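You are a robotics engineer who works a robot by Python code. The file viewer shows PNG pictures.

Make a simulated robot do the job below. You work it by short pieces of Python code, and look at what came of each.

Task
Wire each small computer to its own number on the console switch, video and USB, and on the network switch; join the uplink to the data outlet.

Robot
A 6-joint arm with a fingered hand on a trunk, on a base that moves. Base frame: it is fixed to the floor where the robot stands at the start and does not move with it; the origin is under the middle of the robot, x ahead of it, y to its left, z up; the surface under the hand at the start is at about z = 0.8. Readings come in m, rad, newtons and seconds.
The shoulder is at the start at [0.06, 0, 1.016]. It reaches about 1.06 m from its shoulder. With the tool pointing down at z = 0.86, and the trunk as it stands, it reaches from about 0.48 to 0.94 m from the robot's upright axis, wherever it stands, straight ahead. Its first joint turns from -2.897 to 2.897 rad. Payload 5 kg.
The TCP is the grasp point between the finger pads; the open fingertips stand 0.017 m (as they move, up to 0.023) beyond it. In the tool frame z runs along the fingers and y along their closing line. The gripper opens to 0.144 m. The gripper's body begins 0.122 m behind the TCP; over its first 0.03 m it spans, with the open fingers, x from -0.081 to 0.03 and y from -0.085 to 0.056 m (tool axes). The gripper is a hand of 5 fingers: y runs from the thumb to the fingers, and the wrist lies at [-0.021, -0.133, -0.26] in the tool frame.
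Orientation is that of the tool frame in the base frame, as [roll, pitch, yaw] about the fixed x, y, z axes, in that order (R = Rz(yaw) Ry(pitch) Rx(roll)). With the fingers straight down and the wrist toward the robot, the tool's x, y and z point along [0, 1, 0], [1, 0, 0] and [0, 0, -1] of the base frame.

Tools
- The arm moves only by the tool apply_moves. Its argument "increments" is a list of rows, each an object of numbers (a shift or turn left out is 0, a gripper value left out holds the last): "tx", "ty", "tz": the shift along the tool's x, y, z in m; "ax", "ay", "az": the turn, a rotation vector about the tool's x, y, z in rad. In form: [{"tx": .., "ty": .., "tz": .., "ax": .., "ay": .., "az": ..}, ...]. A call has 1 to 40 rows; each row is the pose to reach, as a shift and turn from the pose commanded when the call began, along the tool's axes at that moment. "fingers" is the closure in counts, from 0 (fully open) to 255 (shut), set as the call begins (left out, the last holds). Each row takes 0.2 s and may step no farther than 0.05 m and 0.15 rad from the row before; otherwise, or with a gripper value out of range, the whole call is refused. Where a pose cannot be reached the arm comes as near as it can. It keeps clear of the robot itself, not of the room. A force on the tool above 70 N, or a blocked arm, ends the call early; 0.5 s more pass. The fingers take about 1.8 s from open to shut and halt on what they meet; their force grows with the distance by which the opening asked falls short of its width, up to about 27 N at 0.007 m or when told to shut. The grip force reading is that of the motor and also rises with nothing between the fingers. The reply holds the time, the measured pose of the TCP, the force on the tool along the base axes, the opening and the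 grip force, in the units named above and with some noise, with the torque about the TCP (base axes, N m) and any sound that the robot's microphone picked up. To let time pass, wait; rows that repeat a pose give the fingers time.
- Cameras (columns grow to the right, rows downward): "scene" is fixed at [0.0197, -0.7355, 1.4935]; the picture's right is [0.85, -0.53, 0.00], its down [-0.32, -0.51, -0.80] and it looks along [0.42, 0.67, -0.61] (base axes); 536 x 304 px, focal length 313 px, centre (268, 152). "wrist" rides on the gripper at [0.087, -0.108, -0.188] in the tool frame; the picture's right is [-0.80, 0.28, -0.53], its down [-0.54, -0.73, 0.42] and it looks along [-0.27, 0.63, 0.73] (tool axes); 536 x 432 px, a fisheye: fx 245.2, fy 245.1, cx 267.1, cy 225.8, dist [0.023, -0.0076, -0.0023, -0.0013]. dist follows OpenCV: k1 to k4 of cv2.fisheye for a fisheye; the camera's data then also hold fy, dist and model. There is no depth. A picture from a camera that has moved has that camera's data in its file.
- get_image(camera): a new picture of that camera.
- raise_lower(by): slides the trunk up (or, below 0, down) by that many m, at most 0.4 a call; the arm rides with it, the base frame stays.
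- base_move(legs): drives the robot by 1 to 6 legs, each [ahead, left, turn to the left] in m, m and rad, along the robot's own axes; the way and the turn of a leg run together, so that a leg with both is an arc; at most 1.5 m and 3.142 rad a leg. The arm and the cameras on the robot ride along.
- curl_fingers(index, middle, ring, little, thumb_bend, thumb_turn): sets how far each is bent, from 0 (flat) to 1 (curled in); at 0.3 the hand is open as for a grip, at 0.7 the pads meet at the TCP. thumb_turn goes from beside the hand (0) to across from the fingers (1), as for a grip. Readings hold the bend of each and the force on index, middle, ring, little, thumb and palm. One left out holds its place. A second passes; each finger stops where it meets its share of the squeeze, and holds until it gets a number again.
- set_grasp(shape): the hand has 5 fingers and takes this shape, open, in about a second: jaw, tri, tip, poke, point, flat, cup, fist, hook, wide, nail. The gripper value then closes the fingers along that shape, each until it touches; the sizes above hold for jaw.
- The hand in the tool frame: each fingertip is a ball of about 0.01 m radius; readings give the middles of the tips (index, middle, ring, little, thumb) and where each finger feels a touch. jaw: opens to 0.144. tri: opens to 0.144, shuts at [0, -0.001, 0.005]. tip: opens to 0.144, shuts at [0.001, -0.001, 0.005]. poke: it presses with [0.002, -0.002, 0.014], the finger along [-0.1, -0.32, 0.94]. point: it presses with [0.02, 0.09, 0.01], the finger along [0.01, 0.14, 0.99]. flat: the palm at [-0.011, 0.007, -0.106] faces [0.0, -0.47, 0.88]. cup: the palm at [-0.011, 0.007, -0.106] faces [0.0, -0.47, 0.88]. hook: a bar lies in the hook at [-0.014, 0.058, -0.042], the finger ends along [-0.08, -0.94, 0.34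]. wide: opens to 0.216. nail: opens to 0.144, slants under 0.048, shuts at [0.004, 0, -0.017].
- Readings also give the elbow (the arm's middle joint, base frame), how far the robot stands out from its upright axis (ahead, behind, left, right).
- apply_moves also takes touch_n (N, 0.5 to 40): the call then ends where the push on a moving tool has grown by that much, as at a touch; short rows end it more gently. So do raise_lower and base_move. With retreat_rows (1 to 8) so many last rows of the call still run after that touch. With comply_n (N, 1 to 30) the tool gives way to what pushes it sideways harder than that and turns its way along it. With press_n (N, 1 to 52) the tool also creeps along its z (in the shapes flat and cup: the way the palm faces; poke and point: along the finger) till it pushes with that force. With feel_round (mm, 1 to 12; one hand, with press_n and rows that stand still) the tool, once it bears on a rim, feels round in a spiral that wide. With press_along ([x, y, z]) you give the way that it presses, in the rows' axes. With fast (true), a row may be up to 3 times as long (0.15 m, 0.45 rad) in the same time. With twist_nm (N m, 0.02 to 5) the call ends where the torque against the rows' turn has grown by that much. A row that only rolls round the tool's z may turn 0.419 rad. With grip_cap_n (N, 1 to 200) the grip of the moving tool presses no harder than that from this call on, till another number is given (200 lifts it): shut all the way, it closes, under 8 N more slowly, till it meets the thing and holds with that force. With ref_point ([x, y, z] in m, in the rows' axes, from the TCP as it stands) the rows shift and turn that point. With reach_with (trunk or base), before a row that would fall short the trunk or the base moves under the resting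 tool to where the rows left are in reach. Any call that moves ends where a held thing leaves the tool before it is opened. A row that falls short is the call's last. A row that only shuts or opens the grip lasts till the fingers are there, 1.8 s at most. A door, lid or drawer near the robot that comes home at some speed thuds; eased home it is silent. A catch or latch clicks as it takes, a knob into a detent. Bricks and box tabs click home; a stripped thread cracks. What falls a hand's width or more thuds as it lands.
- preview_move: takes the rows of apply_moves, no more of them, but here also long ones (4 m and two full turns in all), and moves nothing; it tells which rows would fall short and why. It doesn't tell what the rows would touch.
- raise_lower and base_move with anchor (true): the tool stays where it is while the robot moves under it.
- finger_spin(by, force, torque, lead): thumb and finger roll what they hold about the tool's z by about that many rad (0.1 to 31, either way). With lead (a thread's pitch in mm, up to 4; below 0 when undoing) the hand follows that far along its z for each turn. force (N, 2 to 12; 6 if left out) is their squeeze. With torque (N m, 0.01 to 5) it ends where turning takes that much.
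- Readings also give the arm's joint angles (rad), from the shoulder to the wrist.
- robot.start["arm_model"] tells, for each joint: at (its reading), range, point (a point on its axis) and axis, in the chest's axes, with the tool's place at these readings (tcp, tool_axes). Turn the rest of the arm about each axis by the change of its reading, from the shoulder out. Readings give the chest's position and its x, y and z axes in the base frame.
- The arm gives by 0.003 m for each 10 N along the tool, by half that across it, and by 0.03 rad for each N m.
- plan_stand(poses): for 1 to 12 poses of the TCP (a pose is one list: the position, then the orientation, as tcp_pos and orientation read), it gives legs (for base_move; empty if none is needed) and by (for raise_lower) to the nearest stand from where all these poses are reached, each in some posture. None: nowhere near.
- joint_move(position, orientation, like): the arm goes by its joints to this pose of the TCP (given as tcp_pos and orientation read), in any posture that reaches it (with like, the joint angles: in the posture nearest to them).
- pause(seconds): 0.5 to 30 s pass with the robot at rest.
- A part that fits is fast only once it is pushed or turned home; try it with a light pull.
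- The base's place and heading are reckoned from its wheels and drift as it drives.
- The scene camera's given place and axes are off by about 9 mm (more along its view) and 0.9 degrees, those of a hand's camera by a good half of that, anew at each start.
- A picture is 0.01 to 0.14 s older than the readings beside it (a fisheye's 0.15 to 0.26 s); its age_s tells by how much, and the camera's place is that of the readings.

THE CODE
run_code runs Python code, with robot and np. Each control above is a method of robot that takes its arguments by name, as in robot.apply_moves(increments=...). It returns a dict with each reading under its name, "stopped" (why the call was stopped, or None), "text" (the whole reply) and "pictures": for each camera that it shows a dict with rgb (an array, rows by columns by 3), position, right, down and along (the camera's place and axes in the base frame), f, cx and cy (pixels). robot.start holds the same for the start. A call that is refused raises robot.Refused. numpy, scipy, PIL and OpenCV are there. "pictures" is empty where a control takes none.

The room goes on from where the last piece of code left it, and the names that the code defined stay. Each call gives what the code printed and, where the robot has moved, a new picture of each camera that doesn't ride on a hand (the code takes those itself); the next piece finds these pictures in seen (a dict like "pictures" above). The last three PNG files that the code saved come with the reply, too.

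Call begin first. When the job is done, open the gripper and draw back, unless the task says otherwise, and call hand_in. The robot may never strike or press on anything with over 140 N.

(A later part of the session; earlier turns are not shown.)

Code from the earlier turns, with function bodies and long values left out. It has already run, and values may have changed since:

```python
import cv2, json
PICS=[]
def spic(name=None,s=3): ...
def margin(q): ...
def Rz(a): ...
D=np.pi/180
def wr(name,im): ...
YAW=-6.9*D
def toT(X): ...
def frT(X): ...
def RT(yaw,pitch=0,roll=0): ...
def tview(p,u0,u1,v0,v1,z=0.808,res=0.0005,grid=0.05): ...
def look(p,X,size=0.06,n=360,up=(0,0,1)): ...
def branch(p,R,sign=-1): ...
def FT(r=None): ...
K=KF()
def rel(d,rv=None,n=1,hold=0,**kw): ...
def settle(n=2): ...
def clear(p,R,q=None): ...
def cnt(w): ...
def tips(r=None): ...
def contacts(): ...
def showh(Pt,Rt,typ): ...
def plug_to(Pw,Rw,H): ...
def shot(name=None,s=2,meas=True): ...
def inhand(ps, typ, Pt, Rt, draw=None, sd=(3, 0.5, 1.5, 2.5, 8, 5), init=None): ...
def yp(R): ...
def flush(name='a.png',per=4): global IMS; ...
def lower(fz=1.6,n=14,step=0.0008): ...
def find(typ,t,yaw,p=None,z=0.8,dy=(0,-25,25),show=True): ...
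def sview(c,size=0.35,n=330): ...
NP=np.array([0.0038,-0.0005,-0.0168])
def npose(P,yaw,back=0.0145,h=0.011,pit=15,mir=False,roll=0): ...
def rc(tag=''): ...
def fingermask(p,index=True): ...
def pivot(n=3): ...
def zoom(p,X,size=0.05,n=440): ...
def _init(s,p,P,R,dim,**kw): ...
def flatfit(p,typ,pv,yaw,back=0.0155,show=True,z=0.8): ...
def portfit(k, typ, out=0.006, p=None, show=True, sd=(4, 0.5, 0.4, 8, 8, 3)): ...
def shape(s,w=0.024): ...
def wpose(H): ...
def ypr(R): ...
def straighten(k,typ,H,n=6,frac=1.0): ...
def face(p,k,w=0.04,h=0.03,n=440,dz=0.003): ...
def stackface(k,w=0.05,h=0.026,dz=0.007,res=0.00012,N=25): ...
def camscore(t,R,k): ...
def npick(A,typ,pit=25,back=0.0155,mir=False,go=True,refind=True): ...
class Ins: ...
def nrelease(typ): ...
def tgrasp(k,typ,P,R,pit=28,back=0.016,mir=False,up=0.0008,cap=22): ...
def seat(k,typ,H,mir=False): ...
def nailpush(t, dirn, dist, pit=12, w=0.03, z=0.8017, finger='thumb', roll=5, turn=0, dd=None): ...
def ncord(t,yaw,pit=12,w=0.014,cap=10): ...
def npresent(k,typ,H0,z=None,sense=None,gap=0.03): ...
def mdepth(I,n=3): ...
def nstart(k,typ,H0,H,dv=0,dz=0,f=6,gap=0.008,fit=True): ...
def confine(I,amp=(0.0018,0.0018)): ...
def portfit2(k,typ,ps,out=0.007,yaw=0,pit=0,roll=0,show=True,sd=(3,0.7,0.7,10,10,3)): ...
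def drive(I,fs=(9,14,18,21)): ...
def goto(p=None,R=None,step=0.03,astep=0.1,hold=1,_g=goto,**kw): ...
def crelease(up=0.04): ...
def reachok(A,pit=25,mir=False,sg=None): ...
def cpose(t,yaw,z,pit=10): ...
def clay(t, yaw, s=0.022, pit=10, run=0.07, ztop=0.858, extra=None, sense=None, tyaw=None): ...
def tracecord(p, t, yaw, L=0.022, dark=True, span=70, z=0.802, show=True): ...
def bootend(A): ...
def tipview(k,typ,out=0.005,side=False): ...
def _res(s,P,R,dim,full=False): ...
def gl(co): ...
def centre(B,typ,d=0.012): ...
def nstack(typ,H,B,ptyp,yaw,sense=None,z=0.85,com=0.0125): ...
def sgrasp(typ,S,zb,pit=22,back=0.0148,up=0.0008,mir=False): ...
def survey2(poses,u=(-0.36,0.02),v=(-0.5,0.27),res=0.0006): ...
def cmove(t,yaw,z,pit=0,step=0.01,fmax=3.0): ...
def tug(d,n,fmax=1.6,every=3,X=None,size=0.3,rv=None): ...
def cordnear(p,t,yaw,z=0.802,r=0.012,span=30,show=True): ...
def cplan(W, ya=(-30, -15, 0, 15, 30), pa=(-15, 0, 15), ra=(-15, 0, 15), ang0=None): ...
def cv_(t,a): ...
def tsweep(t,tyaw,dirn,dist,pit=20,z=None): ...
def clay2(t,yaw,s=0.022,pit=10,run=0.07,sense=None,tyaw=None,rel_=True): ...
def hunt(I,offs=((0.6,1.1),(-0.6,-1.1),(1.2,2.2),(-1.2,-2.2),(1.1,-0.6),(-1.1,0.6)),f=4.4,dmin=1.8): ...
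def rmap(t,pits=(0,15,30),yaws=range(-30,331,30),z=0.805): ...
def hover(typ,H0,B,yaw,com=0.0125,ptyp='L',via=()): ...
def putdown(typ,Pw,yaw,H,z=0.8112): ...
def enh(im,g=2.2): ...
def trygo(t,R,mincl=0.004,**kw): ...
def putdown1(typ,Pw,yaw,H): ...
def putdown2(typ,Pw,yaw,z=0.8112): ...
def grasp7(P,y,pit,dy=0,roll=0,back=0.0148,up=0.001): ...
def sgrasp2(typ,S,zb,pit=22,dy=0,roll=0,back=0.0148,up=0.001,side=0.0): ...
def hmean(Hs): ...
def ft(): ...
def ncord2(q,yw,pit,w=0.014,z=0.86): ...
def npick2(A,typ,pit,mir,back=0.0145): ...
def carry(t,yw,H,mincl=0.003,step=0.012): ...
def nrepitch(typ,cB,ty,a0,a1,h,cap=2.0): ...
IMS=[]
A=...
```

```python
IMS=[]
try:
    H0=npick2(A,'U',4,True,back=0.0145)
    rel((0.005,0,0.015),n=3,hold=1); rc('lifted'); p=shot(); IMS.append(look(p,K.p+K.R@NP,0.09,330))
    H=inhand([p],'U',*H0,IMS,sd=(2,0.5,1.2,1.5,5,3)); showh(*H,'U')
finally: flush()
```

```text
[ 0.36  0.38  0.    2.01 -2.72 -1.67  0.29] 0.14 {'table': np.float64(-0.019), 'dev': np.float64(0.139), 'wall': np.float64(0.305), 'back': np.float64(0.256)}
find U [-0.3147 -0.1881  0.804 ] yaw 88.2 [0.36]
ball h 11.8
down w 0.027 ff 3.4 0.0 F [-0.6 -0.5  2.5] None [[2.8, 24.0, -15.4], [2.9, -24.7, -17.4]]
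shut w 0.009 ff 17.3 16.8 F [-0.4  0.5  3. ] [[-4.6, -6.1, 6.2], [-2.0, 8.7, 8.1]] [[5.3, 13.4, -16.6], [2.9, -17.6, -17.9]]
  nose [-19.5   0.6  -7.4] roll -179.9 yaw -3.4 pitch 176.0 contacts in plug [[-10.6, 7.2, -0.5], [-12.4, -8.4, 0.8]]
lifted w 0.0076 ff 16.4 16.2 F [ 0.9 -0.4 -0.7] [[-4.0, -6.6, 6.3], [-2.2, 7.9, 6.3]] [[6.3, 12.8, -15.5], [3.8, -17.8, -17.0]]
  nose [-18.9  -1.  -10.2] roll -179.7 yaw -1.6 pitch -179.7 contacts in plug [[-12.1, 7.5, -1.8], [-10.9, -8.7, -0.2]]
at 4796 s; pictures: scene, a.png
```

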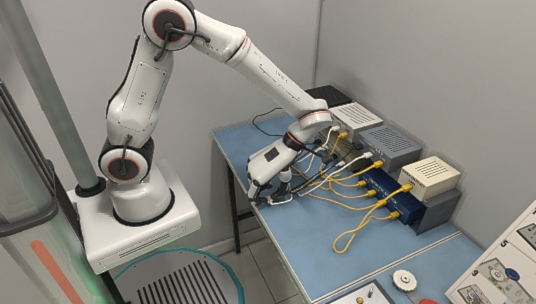

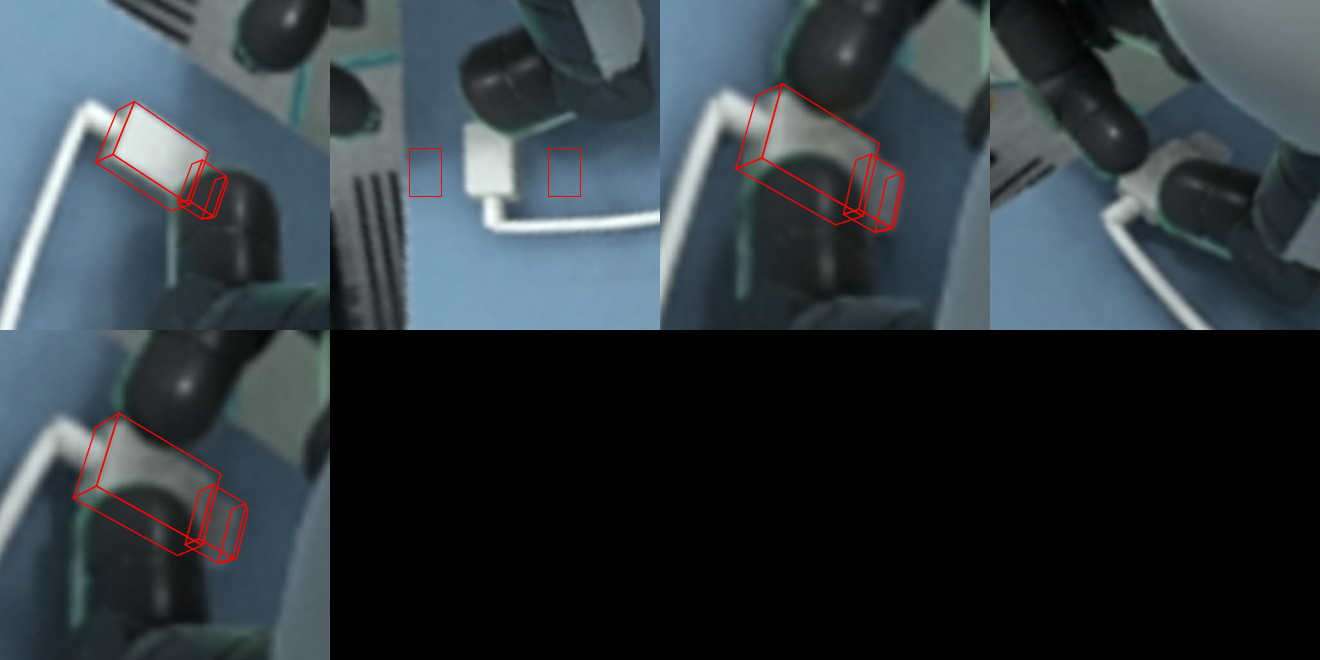

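```python
IMS=[]
try:
    carry((-0.30,-0.11,0.832),80,H); rc()
    carry((-0.28,-0.02,0.84),55,H); rc(); sview((-0.24,-0.06,0.82),0.35)
    carry((-0.21,0.04,0.842),25,H); rc(); settle(1); sview((-0.24,-0.04,0.82),0.35)
    p=shot(); B=find('L',(-0.149,0.010),33,p)
    H=inhand([p],'U',*H0,IMS,sd=(2,0.5,1.2,1.5,6,3)); showh(*H,'U')
    wr('t.png',enh(tview(p,-0.36,-0.04,-0.18,0.18,res=0.0006)))
finally: flush()
```

```text
w 0.0076 ff 16.4 16.2 F [ 0.  -1.  -0.2] [[-4.4, -6.7, 6.6], [-3.3, 7.4, 7.4]] [[6.3, 12.8, -15.5], [3.8, -17.8, -17.0]]
 w 0.0076 ff 16.4 16.1 F [ 0.4  0.1 -0.8] [[-5.3, -6.4, 6.7], [-2.8, 7.7, 6.2]] [[6.3, 12.8, -15.5], [3.8, -17.8, -17.0]]
 w 0.0075 ff 16.3 16.1 F [ 0.3  0.3 -0.8] [[-5.0, -7.1, 6.1], [-2.5, 7.4, 8.0]] [[6.3, 12.8, -15.5], [3.8, -17.8, -17.0]]
find L [-0.1478  0.0101  0.8056] yaw 36.4 [0.15]
  nose [-19.   -1.   -8.2] roll -179.9 yaw -2.3 pitch 177.2 contacts in plug [[-10.0, 7.6, -0.6], [-11.4, -8.0, 0.2]]
at 4804 s; pictures: scene, t.png, a.png
```

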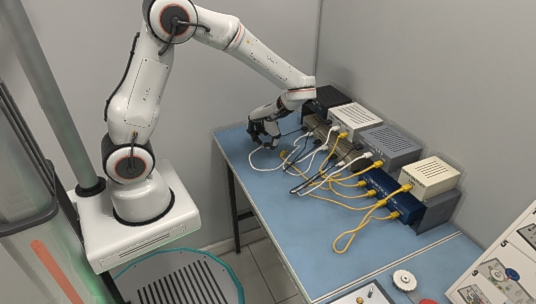

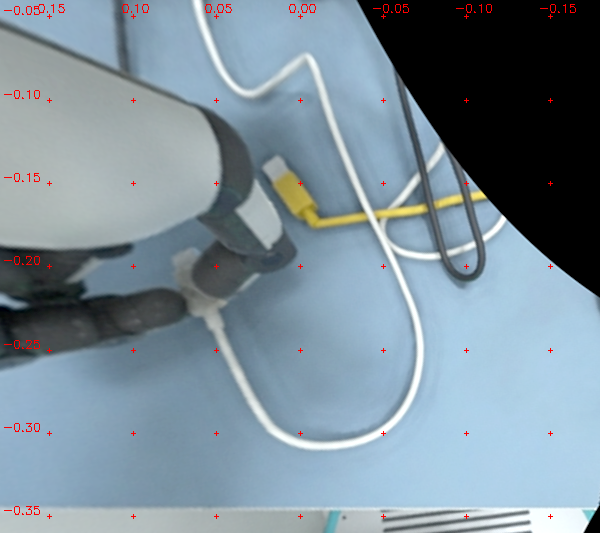

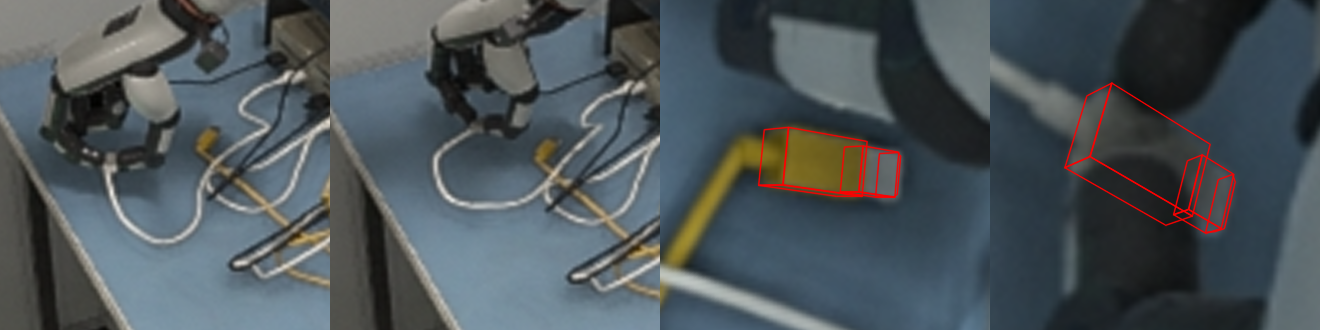

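```python
IMS=[]
try:
    carry((-0.19,0.0,0.842),15,H); carry((-0.175,-0.04,0.845),0,H); rc(); sview((-0.22,-0.03,0.82),0.3)
    Pw,yaw,H=hover('U',H,B,18,com=0.012,via=[(-0.018,-0.025,0.022),(-0.008,-0.01,0.015)])
    IMS.append(enh(tview(PICS[-1],-0.33,-0.09,-0.12,0.12,res=0.24/330*0.9999)))
finally: flush()
```

```text
w 0.0068 ff 16.5 16.1 F [-0.4  0.3  0.3] [[-2.2, -6.7, 5.6], [-1.9, 7.0, 7.8]] [[5.0, 12.5, -15.6], [5.5, -17.3, -17.5]]
 w 0.0072 ff 18.2 17.9 F [ 0.1  0.2 -0.1] [[-4.8, -7.1, 6.6], [-0.9, 7.7, 8.5]] [[5.0, 12.5, -15.6], [3.4, -17.8, -17.3]]
  nose [-19.3  -2.5  -7.5] roll -179.8 yaw 0.5 pitch 176.4 contacts in plug [[-10.7, 7.8, 0.2], [-12.8, -7.7, -0.1]]
at 4811 s; pictures: scene, a.png
```

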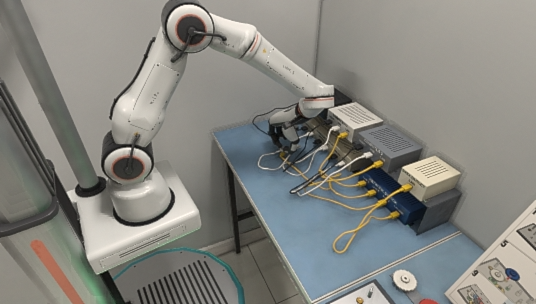

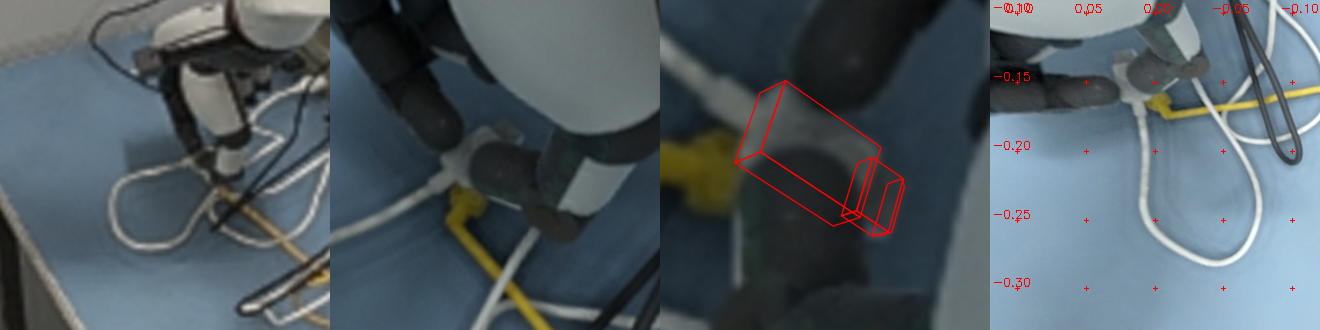

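```python
IMS=[]
def nslide(typ,hb,cap=1.5,n=12,fmax=6.5):
    rel((0,0,0),hold=4,fingers=255,grip_cap_n=cap); rc('light')
    for i in range(n):
        h=np.mean([(K.p+K.R@t)[2] for t in tips()])+max(FT()[2],0)/2200
        if h<hb+0.0008: break
        rel((0,0,-0.001),hold=2,meas=False); rc('h %.1f'%((h-0.801)*1e3))
        if FT()[2]>fmax or contacts() is None: break
try:
    yaw=28; cB=centre(B,'L'); Pw=cB+Rz(YAW+yaw*D)@[0.012,0,0]; Pw[2]=0.8+0.0112+0.004
    g,Rp=plug_to(Pw,Rz(YAW+yaw*D),H); goto(g+[0,0,0.008],Rp,step=0.004,astep=0.05); settle(1); goto(g+[0,0,0.003],Rp,step=0.003); lower(fz=1.3,n=9); print('stack z %.1f'%((K.p-g)[2]*1e3)); rc()
    IMS.append(enh(look(shot(),cB+[0,0,0.01],0.07,330)))
    nslide('U',0.8155)
    p=shot(); IMS.append(enh(look(p,cB+[0,0,0.01],0.07,330)))
    S=find('U',toT(Pw)[:2],yaw,p,z=0.8112,dy=(0,)); IMS[-1]=enh(IMS[-1]); print(toT(Pw))
finally: flush()
```

```text
stack z 2.2
 w 0.0066 ff 19.2 21.8 F [0.5 0.1 4.1] [[-6.3, -6.9, 8.1], [-4.8, 6.9, 9.9]] [[5.2, 13.0, -14.6], [1.8, -16.8, -17.8]]
light w 0.0079 ff 3.5 4.4 F [0.4 0.2 3. ] [[-2.8, -7.4, 6.2], [-1.7, 7.8, 9.4]] [[4.9, 13.3, -15.9], [2.4, -17.6, -18.6]]
h 26.0 w 0.0078 ff 2.9 4.4 F [1.3 0.8 3.9] [[-1.2, -7.4, 4.8], [0.5, 6.4, 6.6]] [[3.6, 13.2, -14.2], [1.9, -17.6, -16.7]]
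h 23.7 w 0.0079 ff 3.3 4.8 F [1.3 1.  4.6] [[-1.4, -7.8, 6.0], [0.1, 8.0, 6.6]] [[4.0, 13.3, -15.8], [1.9, -17.6, -16.7]]
h 23.8 w 0.0084 ff 4.0 6.0 F [0.9 0.2 6.7] [[-1.7, -6.5, 5.7], [-0.3, 8.1, 6.6]] [[4.0, 13.3, -15.8], [2.2, -18.6, -17.0]]
find U [-0.1453  0.0096  0.8152] yaw 30.5 [0.1]
[-0.1469  0.0086  0.8152]
at 4821 s; pictures: scene, a.png
```

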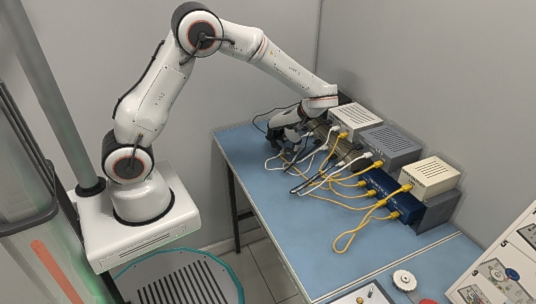

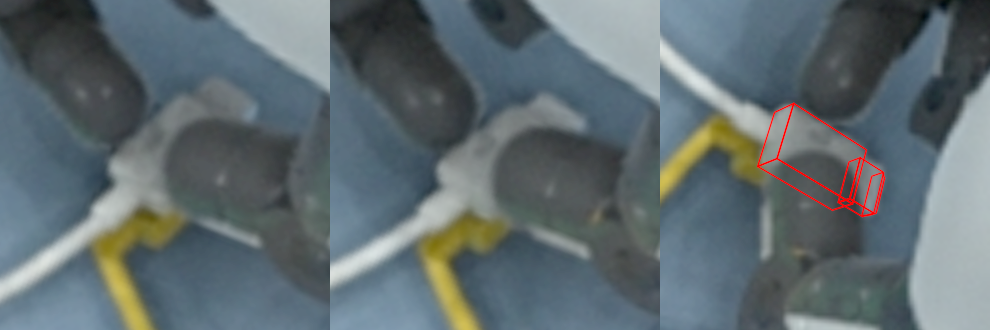

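```python
IMS=[]
try:
    rel((0,0,0.001),hold=4,fingers=cnt(0.014),grip_cap_n=5); rc()
    p=shot(); IMS.append(enh(look(p,cB+[0,0,0.01],0.07,330)))
    h=np.mean([(K.p+K.R@t)[2] for t in tips()]); print(h)
    S=find('U',toT(Pw)[:2],yaw,p,z=0.8112,dy=(0,)); IMS[-1]=enh(IMS[-1])
    rel((0,0,0),hold=8); p=shot(); S=find('U',toT(Pw)[:2],yaw,p,z=0.8112,dy=(0,)); IMS[-1]=enh(IMS[-1]); rc()
finally: flush()
```

```text
w 0.0135 ff 0.3 0.3 F [ 0.3 -0.   1.2] None [[4.2, 16.3, -15.1], [2.0, -21.0, -18.3]]
0.8233245024481706
find U [-0.1521  0.0038  0.8152] yaw 25.1 [0.34]
find U [-0.1578  0.005   0.8152] yaw 36.6 [0.32]
 w 0.0135 ff 0.3 0.1 F [-0.1 -0.1 -0.1] None [[3.9, 16.8, -14.8], [2.0, -21.0, -18.3]]
at 4825 s; pictures: scene, a.png
```

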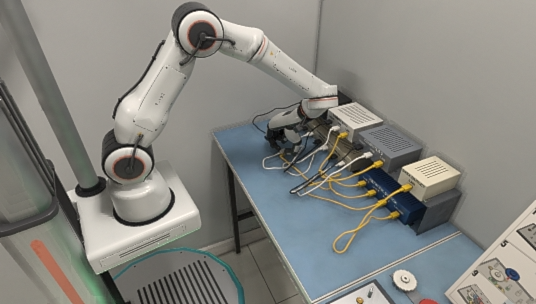

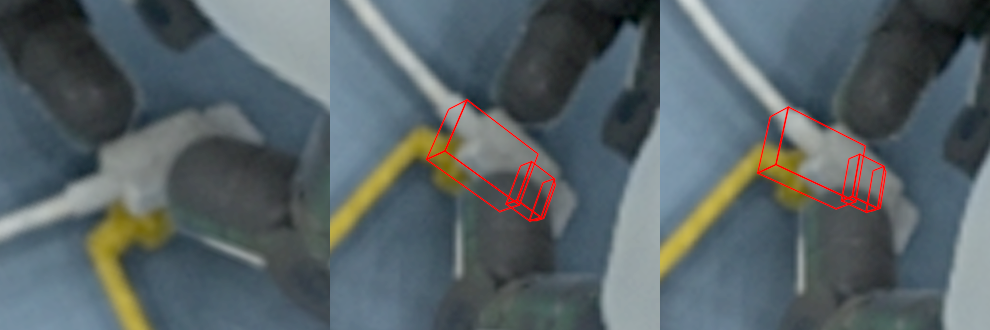

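```python
IMS=[]
try:
    p=shot(); IMS.append(enh(look(p,cB+[0.005,0,0.01],0.07,330)))
    S=find('U',(-0.138,0.008),8,p,z=0.8112,dy=(0,)); IMS[-1]=enh(IMS[-1])
    IMS.append(enh(tview(p,-0.19,-0.11,-0.035,0.045,z=0.819,res=0.08/330*0.9999,grid=0.02))); sview(toT(cB)+[0,0,0.01],0.1)
    print(toT(cB),[toT(K.p+K.R@t) for t in tips()])
finally: flush()
```

```text
find U [-0.1459  0.0076  0.8152] yaw 15.0 [0.11]
[-0.1575  0.0029  0.8056] [array([-0.1688,  0.0189,  0.8214]), array([-0.1493, -0.0135,  0.8251])]
at 4825 s; pictures: scene, a.png
```

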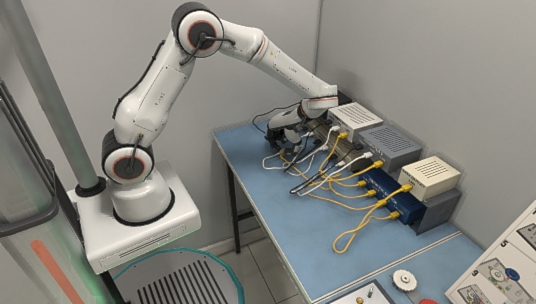

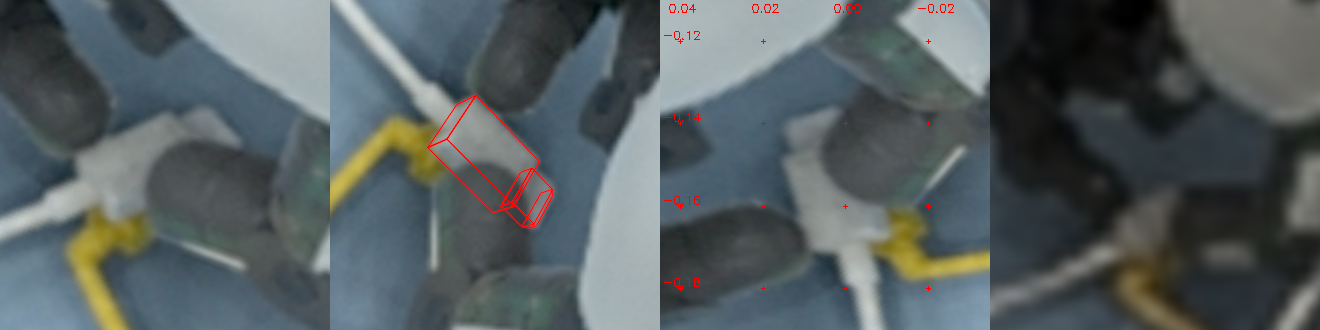

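```python
IMS=[]
try:
    rel((0,0,0),hold=4,fingers=cnt(0.019)); p=shot(); S=find('U',toT(S[0])[:2],S[1],p,z=0.8112,dy=(0,)); IMS[-1]=enh(IMS[-1])
    rel((0,0,0),hold=6); p=shot(); S=find('U',toT(S[0])[:2],S[1],p,z=0.8112,dy=(0,)); IMS[-1]=enh(IMS[-1]); IMS.append(enh(look(p,cB+[0.005,0,0.01],0.07,330))); rc()
finally: flush()
```

```text
find U [-0.1514  0.0079  0.8152] yaw 24.0 [0.35]
find U [-0.1507  0.0074  0.8152] yaw 21.4 [0.32]
 w 0.0208 ff 0.0 0.1 F [ 0.  -0.1  0.1] None [[4.3, 21.4, -16.3], [2.8, -20.8, -18.7]]
at 4829 s; pictures: scene, a.png
```

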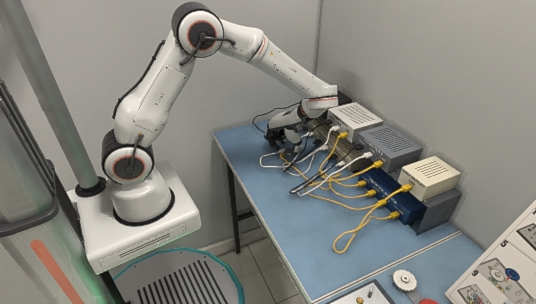

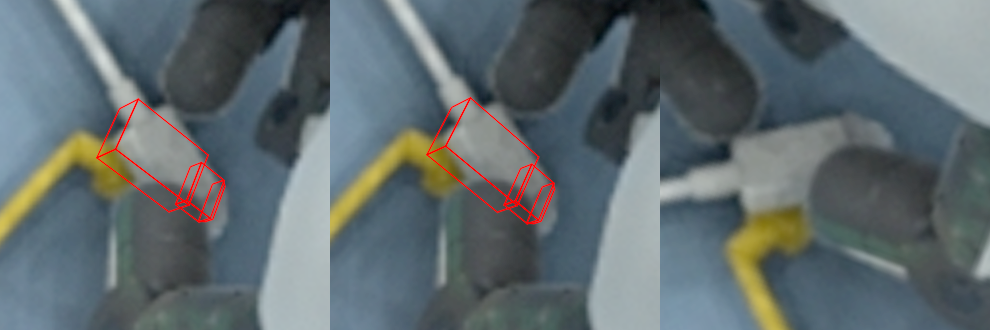

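```python
IMS=[]
try:
    rel((0,0,0),hold=5,fingers=cnt(0.0135)); rc(); IMS.append(enh(look(shot(),cB+[0.005,0,0.01],0.07,330)))
    for i in range(8):
        h=np.mean([(K.p+K.R@t)[2] for t in tips()])+max(FT()[2],0)/2200
        if h<0.8168: break
        rel((0,0,-0.001),hold=2,meas=False); rc('h %.1f'%((h-0.801)*1e3))
        if FT()[2]>4: break
    p=shot(); IMS.append(enh(look(p,cB+[0.005,0,0.01],0.07,330)))
    S=find('U',(-0.1459,0.0076),15,p,z=0.8112,dy=(0,)); IMS[-1]=enh(IMS[-1])
finally: flush()
```

```text
w 0.0123 ff 0.9 0.7 F [-0.2  0.1  0.5] [[1.8, -8.3, 2.5], [-2.4, 9.2, 5.9]] [[3.8, 17.0, -15.0], [4.2, -17.3, -17.8]]
h 22.8 w 0.0143 ff 0.5 0.7 F [0.2 0.2 0.9] [[1.3, -9.9, 2.3], [-0.4, 9.3, 4.2]] [[3.6, 18.9, -16.3], [3.1, -16.8, -18.3]]
h 22.4 w 0.014 ff 1.0 1.4 F [-0.3 -0.1  1.7] [[0.9, -8.8, 1.7], [-1.2, 9.1, 4.4]] [[4.2, 17.3, -16.0], [3.1, -16.8, -18.3]]
h 21.6 w 0.0141 ff 1.8 1.4 F [-0.5  0.7  2.4] [[0.5, -8.0, 0.7], [-1.4, 9.5, 3.5]] [[4.2, 17.3, -16.0], [3.1, -16.8, -18.3]]
h 20.9 w 0.0145 ff 1.6 2.1 F [ 0.1 -0.7  2.8] [[0.5, -8.3, 0.8], [-1.1, 8.7, 2.2]] [[4.2, 17.3, -16.0], [3.1, -16.8, -18.3]]
h 20.1 w 0.0146 ff 1.6 1.9 F [0.5 0.2 2.2] [[1.1, -8.1, -0.1], [-1.2, 8.6, 0.5]] [[4.2, 17.3, -16.0], [3.1, -16.8, -18.3]]
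h 18.8 w 0.0146 ff 1.6 2.0 F [0.1 0.2 2. ] [[0.8, -8.2, -0.1], [-1.2, 8.1, 0.8]] [[4.2, 17.3, -16.0], [3.1, -16.8, -18.3]]
h 17.7 w 0.0141 ff 0.8 1.0 F [-0.2 -0.3  2.3] [[1.2, -8.4, -0.2], [-0.3, 9.0, 2.2]] [[4.2, 17.3, -16.0], [3.1, -16.8, -18.3]]
h 16.9 w 0.0139 ff 0.7 1.4 F [0.6 0.2 1.6] [[0.2, -8.2, 0.0], [1.0, 8.6, 4.3]] [[4.2, 17.3, -16.0], [3.1, -16.8, -18.3]]
find U [-0.1471  0.0104  0.8152] yaw 22.1 [0.1]
at 4839 s; pictures: scene, a.png
```

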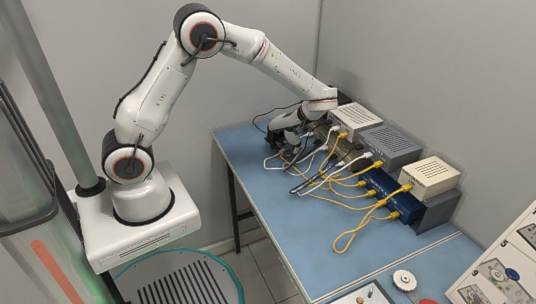

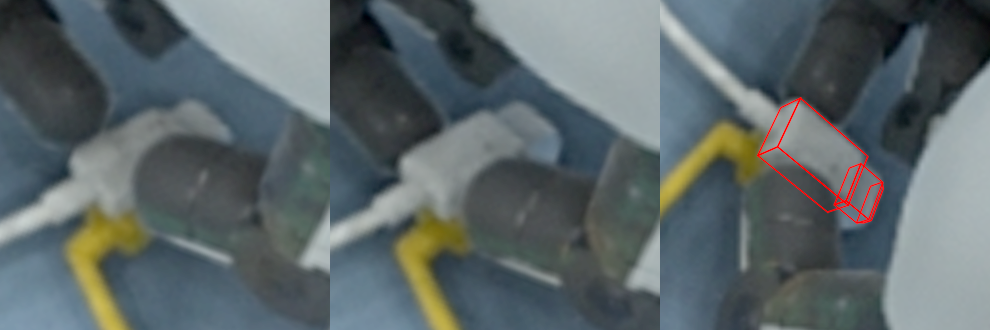

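```python
IMS=[]
try:
    rel((0,0,-0.001),hold=2,meas=False); rc(); print([toT(K.p+K.R@t) for t in tips()])
    rel((0,0,0),hold=4,fingers=255,grip_cap_n=6,meas=False); rc(); rel((0,0,0),hold=4,fingers=255,grip_cap_n=22,meas=False); rc()
    p=shot(); H0=flatfit(p,'U',np.mean(contacts(),0),26,back=0.0135,z=0.8112); showh(*H0,'U'); IMS[-1]=enh(IMS[-1])
    rel((0,0,0.015),n=4,hold=1); rc(); p=shot(); H=inhand([p],'U',*H0,IMS,sd=(1.5,0.5,1.2,3,6,4)); showh(*H,'U'); IMS[-1]=enh(IMS[-1]); IMS.append(enh(look(p,cB+[0.005,0,0.015],0.09,330)))
finally: flush()
```

```text
w 0.0144 ff 0.8 2.6 F [ 0.5 -0.9  3. ] [[1.1, -8.5, -0.2], [0.6, 9.2, 4.6]] [[4.2, 17.3, -16.0], [3.1, -16.8, -18.3]]
[array([-0.1691,  0.0194,  0.8136]), array([-0.152 , -0.0101,  0.8161])]
 w 0.0118 ff 3.6 5.7 F [ 0.7 -1.   2.7] [[1.0, -8.6, 0.9], [0.7, 7.9, 2.5]] [[4.6, 16.5, -16.7], [2.4, -15.8, -18.4]]
 w 0.0099 ff 18.5 20.1 F [ 0.7 -1.2  2.2] [[-2.1, -8.0, 1.9], [-1.3, 7.9, 4.3]] [[3.9, 15.4, -16.2], [3.2, -14.9, -19.7]]
  nose [-20.9  -0.1 -15. ] roll -179.8 yaw 3.1 pitch 176.3 contacts in plug [[-14.3, 6.5, -2.7], [-13.9, -7.2, -1.4]]
 w 0.0094 ff 18.7 18.6 F [ 0.8  0.3 -0.1] [[-1.5, -6.0, 2.2], [-2.2, 6.6, 2.8]] [[3.9, 15.4, -16.2], [3.2, -13.8, -18.6]]
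  nose [-20.8   0.4 -15.5] roll -179.9 yaw 2.3 pitch 177.4 contacts in plug [[-14.8, 7.8, -2.4], [-12.4, -7.9, -0.8]]
at 4845 s; pictures: scene, a.png
```

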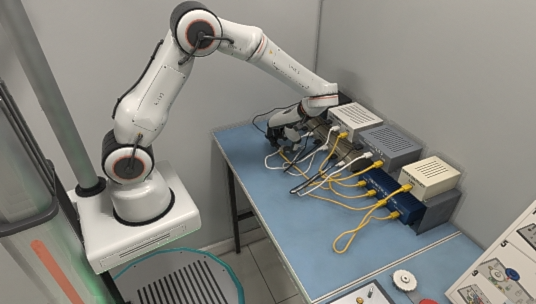

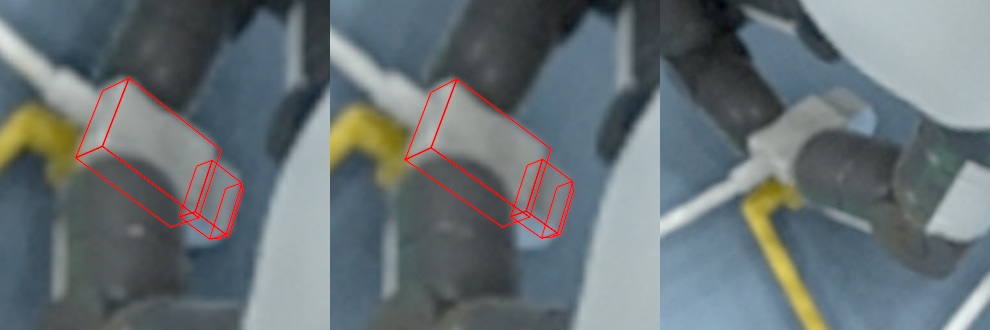

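```python
IMS=[]
try:
    carry((-0.19,0.02,0.88),35,H); carry((-0.24,0.04,0.98),50,H); rc(); sview((-0.18,0.0,0.9),0.45)
    carry((-0.27,0.06,1.07),60,H); settle(1); rc(); sview((-0.18,0.02,0.93),0.45)
    print(np.linalg.norm(toT(K.p+K.R@(H[0]-H[1][:,0]*0.033))-[-0.033,0.056,0.82]))
finally: flush()
```

```text
w 0.0092 ff 18.5 18.8 F [ 0.2 -0.7 -0.3] [[-1.6, -6.4, 2.5], [-1.2, 7.2, 3.3]] [[3.9, 15.4, -16.2], [1.7, -13.6, -18.6]]
 w 0.009 ff 18.3 18.7 F [ 0.7 -0.  -1.6] [[-1.2, -5.5, 2.8], [-2.0, 6.9, 3.3]] [[3.9, 15.4, -16.2], [2.7, -13.9, -18.2]]
0.35642900797196203
at 4853 s; pictures: scene, a.png
```

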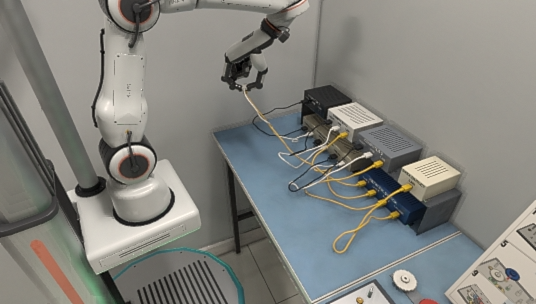

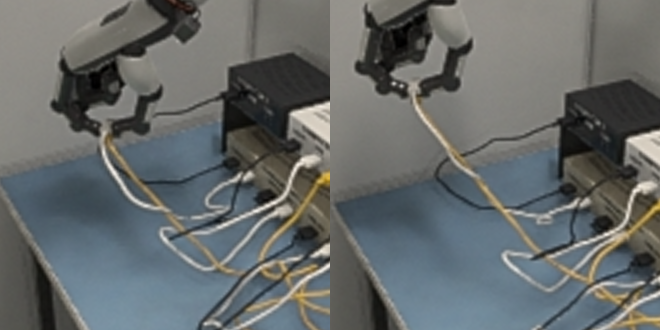

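```python
IMS=[]
p=shot(); wr('w.png',cv2.resize(p['rgb'],None,fx=2,fy=2,interpolation=cv2.INTER_CUBIC))
s=spic(); wr('s.png',cv2.resize(s['rgb'][60:260,210:430],None,fx=5,fy=5,interpolation=cv2.INTER_CUBIC))
IMS.append(enh(look(p,K.p+K.R@H[0]-[0,0,0.005],0.08,330))); sview(toT(K.p),0.12); flush()
```

```text
at 4853 s; pictures: scene, w.png, s.png, a.png
```

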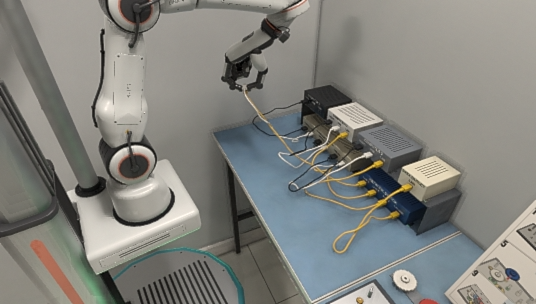

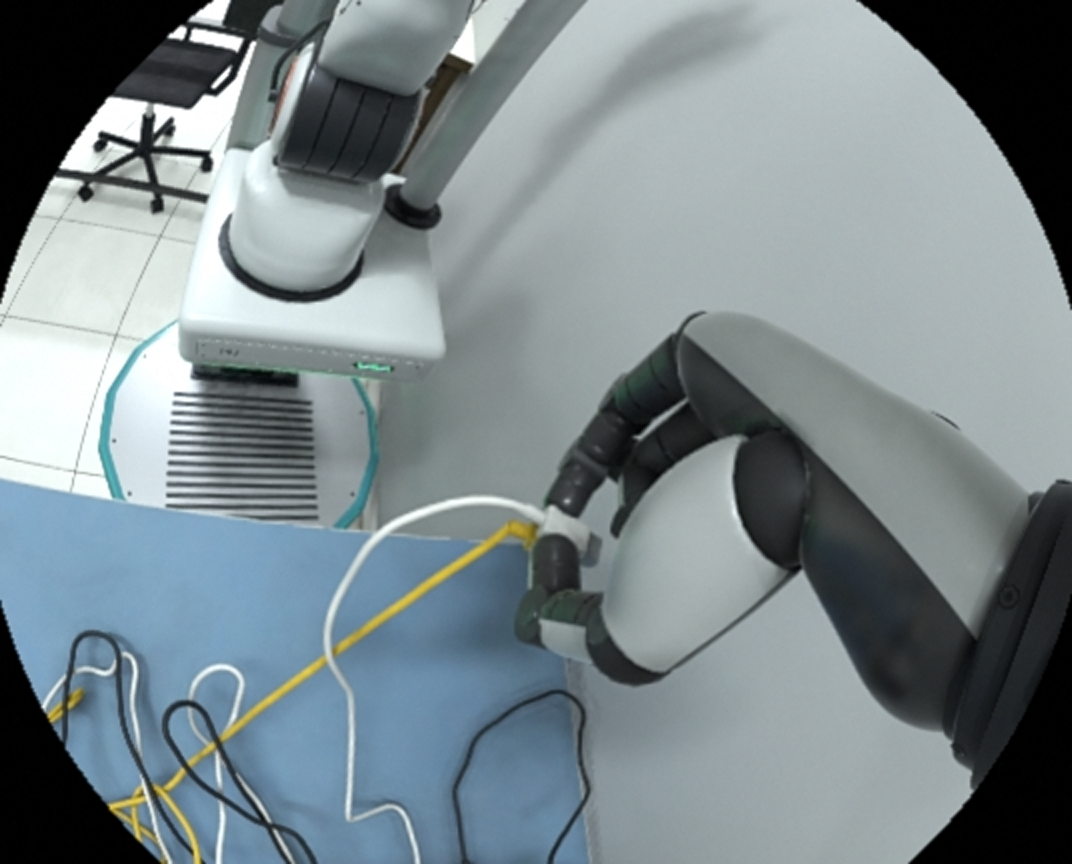

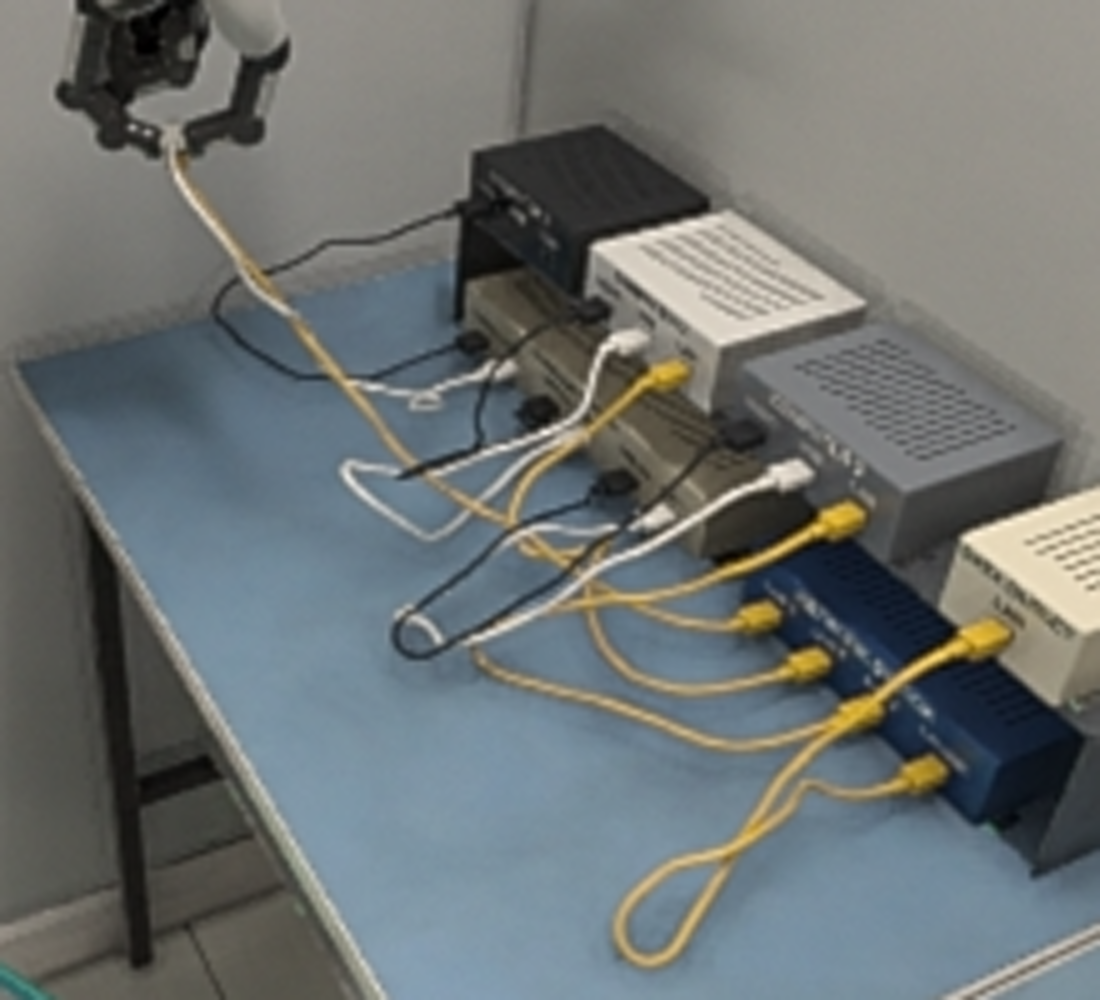

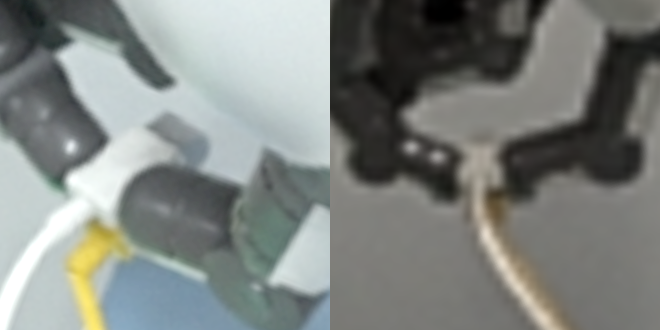

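```python
IMS=[]
try:
    carry((-0.255,0.05,0.99),50,H); rc(); sview((-0.18,0.0,0.88),0.42)
    carry((-0.235,0.04,0.91),42,H); rc(); sview((-0.18,0.0,0.86),0.42)
    carry((-0.215,0.03,0.85),33,H); settle(1); rc(); sview((-0.18,0.0,0.84),0.42)
    p=shot(); IMS.append(enh(look(p,K.p+K.R@H[0]-[0,0,0.005],0.08,330))); wr('t.png',enh(tview(p,-0.36,-0.04,-0.2,0.2,res=0.0006)))
finally: flush()
```

```text
w 0.0091 ff 18.3 18.4 F [0.1 0.  0.6] [[-1.0, -6.0, 2.3], [-0.8, 7.3, 1.9]] [[3.9, 15.4, -16.2], [3.0, -15.0, -17.8]]
 w 0.0091 ff 18.3 18.3 F [-0.4 -0.7  0.3] [[-1.7, -6.6, 2.3], [-1.3, 8.0, 1.0]] [[3.9, 15.4, -16.2], [3.0, -15.0, -17.8]]
 w 0.0091 ff 18.5 18.5 F [ 0.6 -0.  -1.2] [[-0.9, -5.9, 1.6], [-1.0, 7.6, 1.9]] [[3.9, 15.4, -16.2], [3.0, -15.0, -17.8]]
at 4861 s; pictures: scene, t.png, a.png
```

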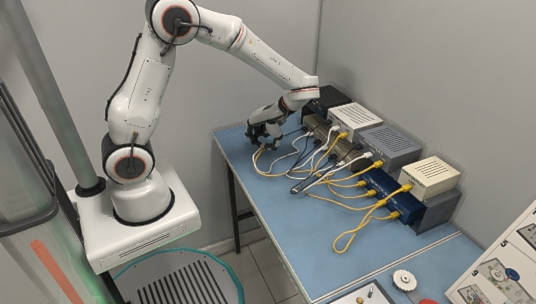

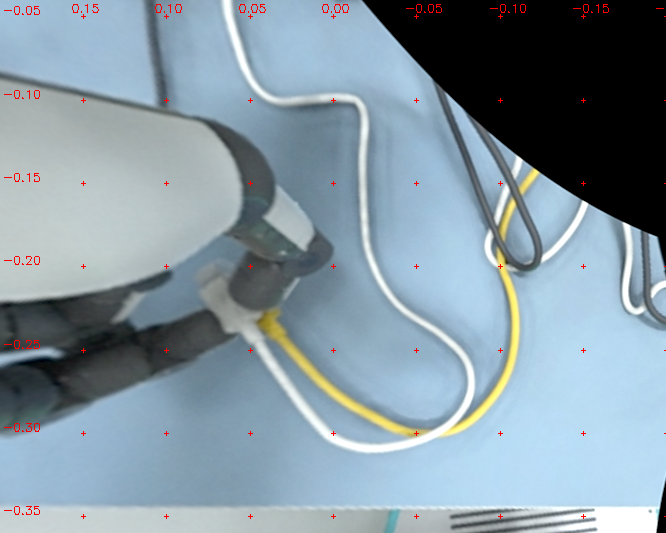

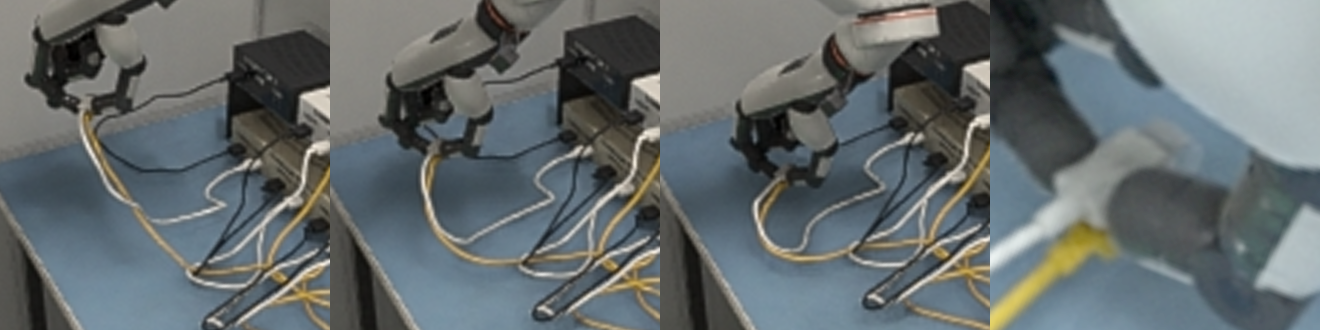

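```python
IMS=[]
try:
    H=inhand([p],'U',*H0,IMS,sd=(1.5,0.5,1.2,3,6,4)); showh(*H,'U'); IMS[-1]=enh(IMS[-1])
    carry((-0.208,0.022,0.824),38,H,step=0.008); carry((-0.222,0.058,0.8215),42,H,step=0.006); settle(1); rc()
    lower(fz=1.5,n=12,step=0.0008); rc('down'); Pw=K.p+K.R@H[0]; print(toT(Pw),[toT(K.p+K.R@t) for t in tips()])
    p=shot(); IMS.append(enh(look(p,Pw-[0,0,0.005],0.08,330))); IMS.append(enh(tview(p,-0.35,-0.11,-0.12,0.12,res=0.24/330*0.9999))); sview(toT(Pw),0.1)
finally: flush()
```

```text
nose [-20.3  -0.2 -16.9] roll 179.7 yaw 3.0 pitch 179.6 contacts in plug [[-15.2, 8.1, -2.9], [-12.7, -8.4, -1.5]]
 w 0.0091 ff 18.3 18.2 F [-0.   0.8  0.4] [[-0.6, -6.9, 0.6], [-2.0, 7.4, 0.6]] [[3.9, 15.4, -16.2], [3.5, -14.4, -17.9]]
down w 0.0092 ff 18.9 19.5 F [0.9 0.1 2.1] [[-0.5, -6.5, 1.2], [-0.3, 7.2, 3.2]] [[3.9, 15.4, -16.2], [2.8, -14.2, -18.7]]
[-0.2218  0.0577  0.8148] [array([-0.2433,  0.0577,  0.814 ]), array([-0.2216,  0.0375,  0.8163])]
at 4871 s; pictures: scene, a.png
```

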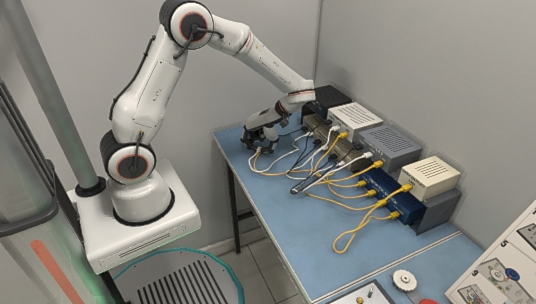

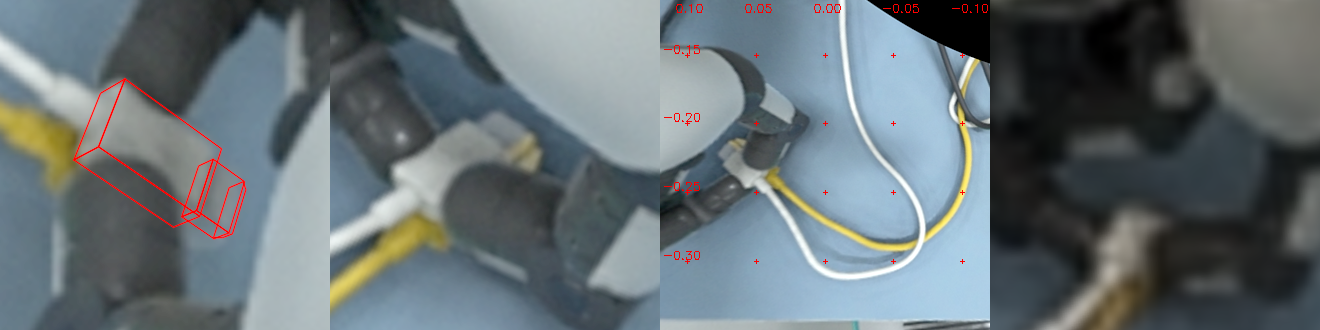

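```python
IMS=[]
try:
    rel((0,0,0.0006),hold=2,fingers=255,grip_cap_n=3); rel((0,0,0),hold=5,fingers=cnt(0.015)); rc()
    p=shot(); S=find('U',toT(Pw)[:2],42,p,z=0.8112,dy=(0,)); IMS[-1]=enh(IMS[-1]); IMS.append(enh(look(p,Pw-[0,0,0.005],0.08,330)))
    rel((0,0,0),hold=6); p=shot(); S=find('U',toT(S[0])[:2],S[1],p,z=0.8112,dy=(0,)); IMS[-1]=enh(IMS[-1]); IMS.append(enh(look(p,Pw-[0,0,0.005],0.08,330))); rc()
finally: flush()
```

```text
w 0.0135 ff 0.1 0.1 F [-0.2  0.2  0.6] None [[3.8, 18.2, -15.1], [3.0, -18.5, -17.6]]
find U [-0.2223  0.0559  0.8152] yaw 34.1 [0.19]
find U [-0.2225  0.0557  0.8152] yaw 34.1 [0.2]
 w 0.0135 ff 0.1 0.1 F [-0.4 -0.1 -0. ] None [[3.8, 18.2, -15.1], [3.0, -18.5, -17.6]]
at 4877 s; pictures: scene, a.png
```

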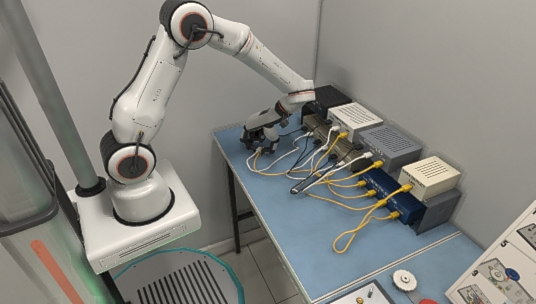

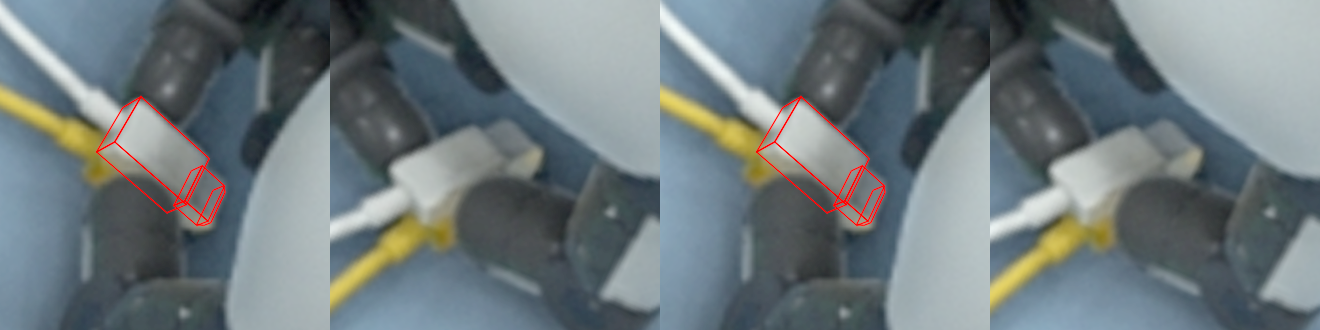

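```python
IMS=[]
try:
    rel((0,0,0),hold=5,fingers=cnt(0.0195)); rc()
    p=shot(); S=find('U',toT(S[0])[:2],S[1]-5,p,z=0.8112,dy=(0,)); IMS[-1]=enh(IMS[-1]); IMS.append(enh(look(p,Pw-[0,0,0.005],0.08,330)))
    rel((0,0,0),hold=6); p=shot(); S=find('U',toT(S[0])[:2],S[1],p,z=0.8112,dy=(0,)); IMS[-1]=enh(IMS[-1]); IMS.append(enh(tview(p,-0.27,-0.19,0.01,0.09,z=0.819,res=0.08/330*0.9999,grid=0.02))); rc()
    print([toT(K.p+K.R@t) for t in tips()])
finally: flush()
```

```text
w 0.0217 ff 0.0 0.1 F [-0.1  0.2 -0.2] None [[4.4, 21.6, -15.7], [3.1, -22.4, -17.4]]
find U [-0.2231  0.0532  0.8152] yaw 21.4 [0.19]
find U [-0.2231  0.0531  0.8152] yaw 21.3 [0.2]
 w 0.0217 ff 0.0 0.0 F [-0.4 -0.3  0.4] None [[4.4, 21.6, -15.7], [3.1, -22.4, -17.4]]
[array([-0.2487,  0.0621,  0.8136]), array([-0.2168,  0.0318,  0.8151])]
at 4881 s; pictures: scene, a.png
```

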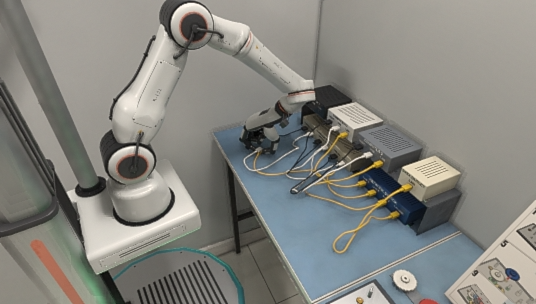

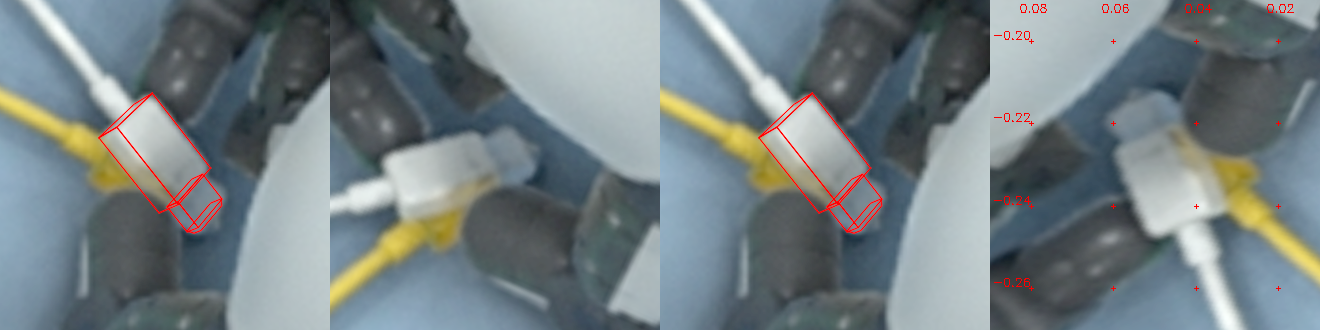

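```python
IMS=[]
try:
    rel((0,0,0),hold=5,fingers=cnt(0.027)); rc()
    p=shot(); S=find('U',toT(S[0])[:2],S[1]-5,p,z=0.8112,dy=(0,)); IMS[-1]=enh(IMS[-1]); IMS.append(enh(look(p,Pw-[0,0,0.005],0.08,330)))
    rel((0,0,0),hold=6); p=shot(); S=find('U',toT(S[0])[:2],S[1],p,z=0.8112,dy=(0,)); IMS[-1]=enh(IMS[-1]); IMS.append(enh(tview(p,-0.27,-0.19,0.01,0.09,z=0.819,res=0.08/330*0.9999,grid=0.02))); rc()
    print([toT(K.p+K.R@t) for t in tips()])
finally: flush()
```

```text
w 0.0273 ff 0.1 0.0 F [0.1 0.  0.1] None [[3.2, 24.1, -16.1], [3.1, -26.9, -18.6]]
find U [-0.2238  0.0535  0.8152] yaw 17.3 [0.16]
find U [-0.2239  0.0534  0.8152] yaw 17.3 [0.15]
 w 0.0273 ff 0.1 0.0 F [ 0.  -0.1 -0.5] None [[3.2, 24.1, -16.1], [3.1, -26.9, -18.6]]
[array([-0.2497,  0.0648,  0.8139]), array([-0.2137,  0.0286,  0.8161])]
at 4885 s; pictures: scene, a.png
```

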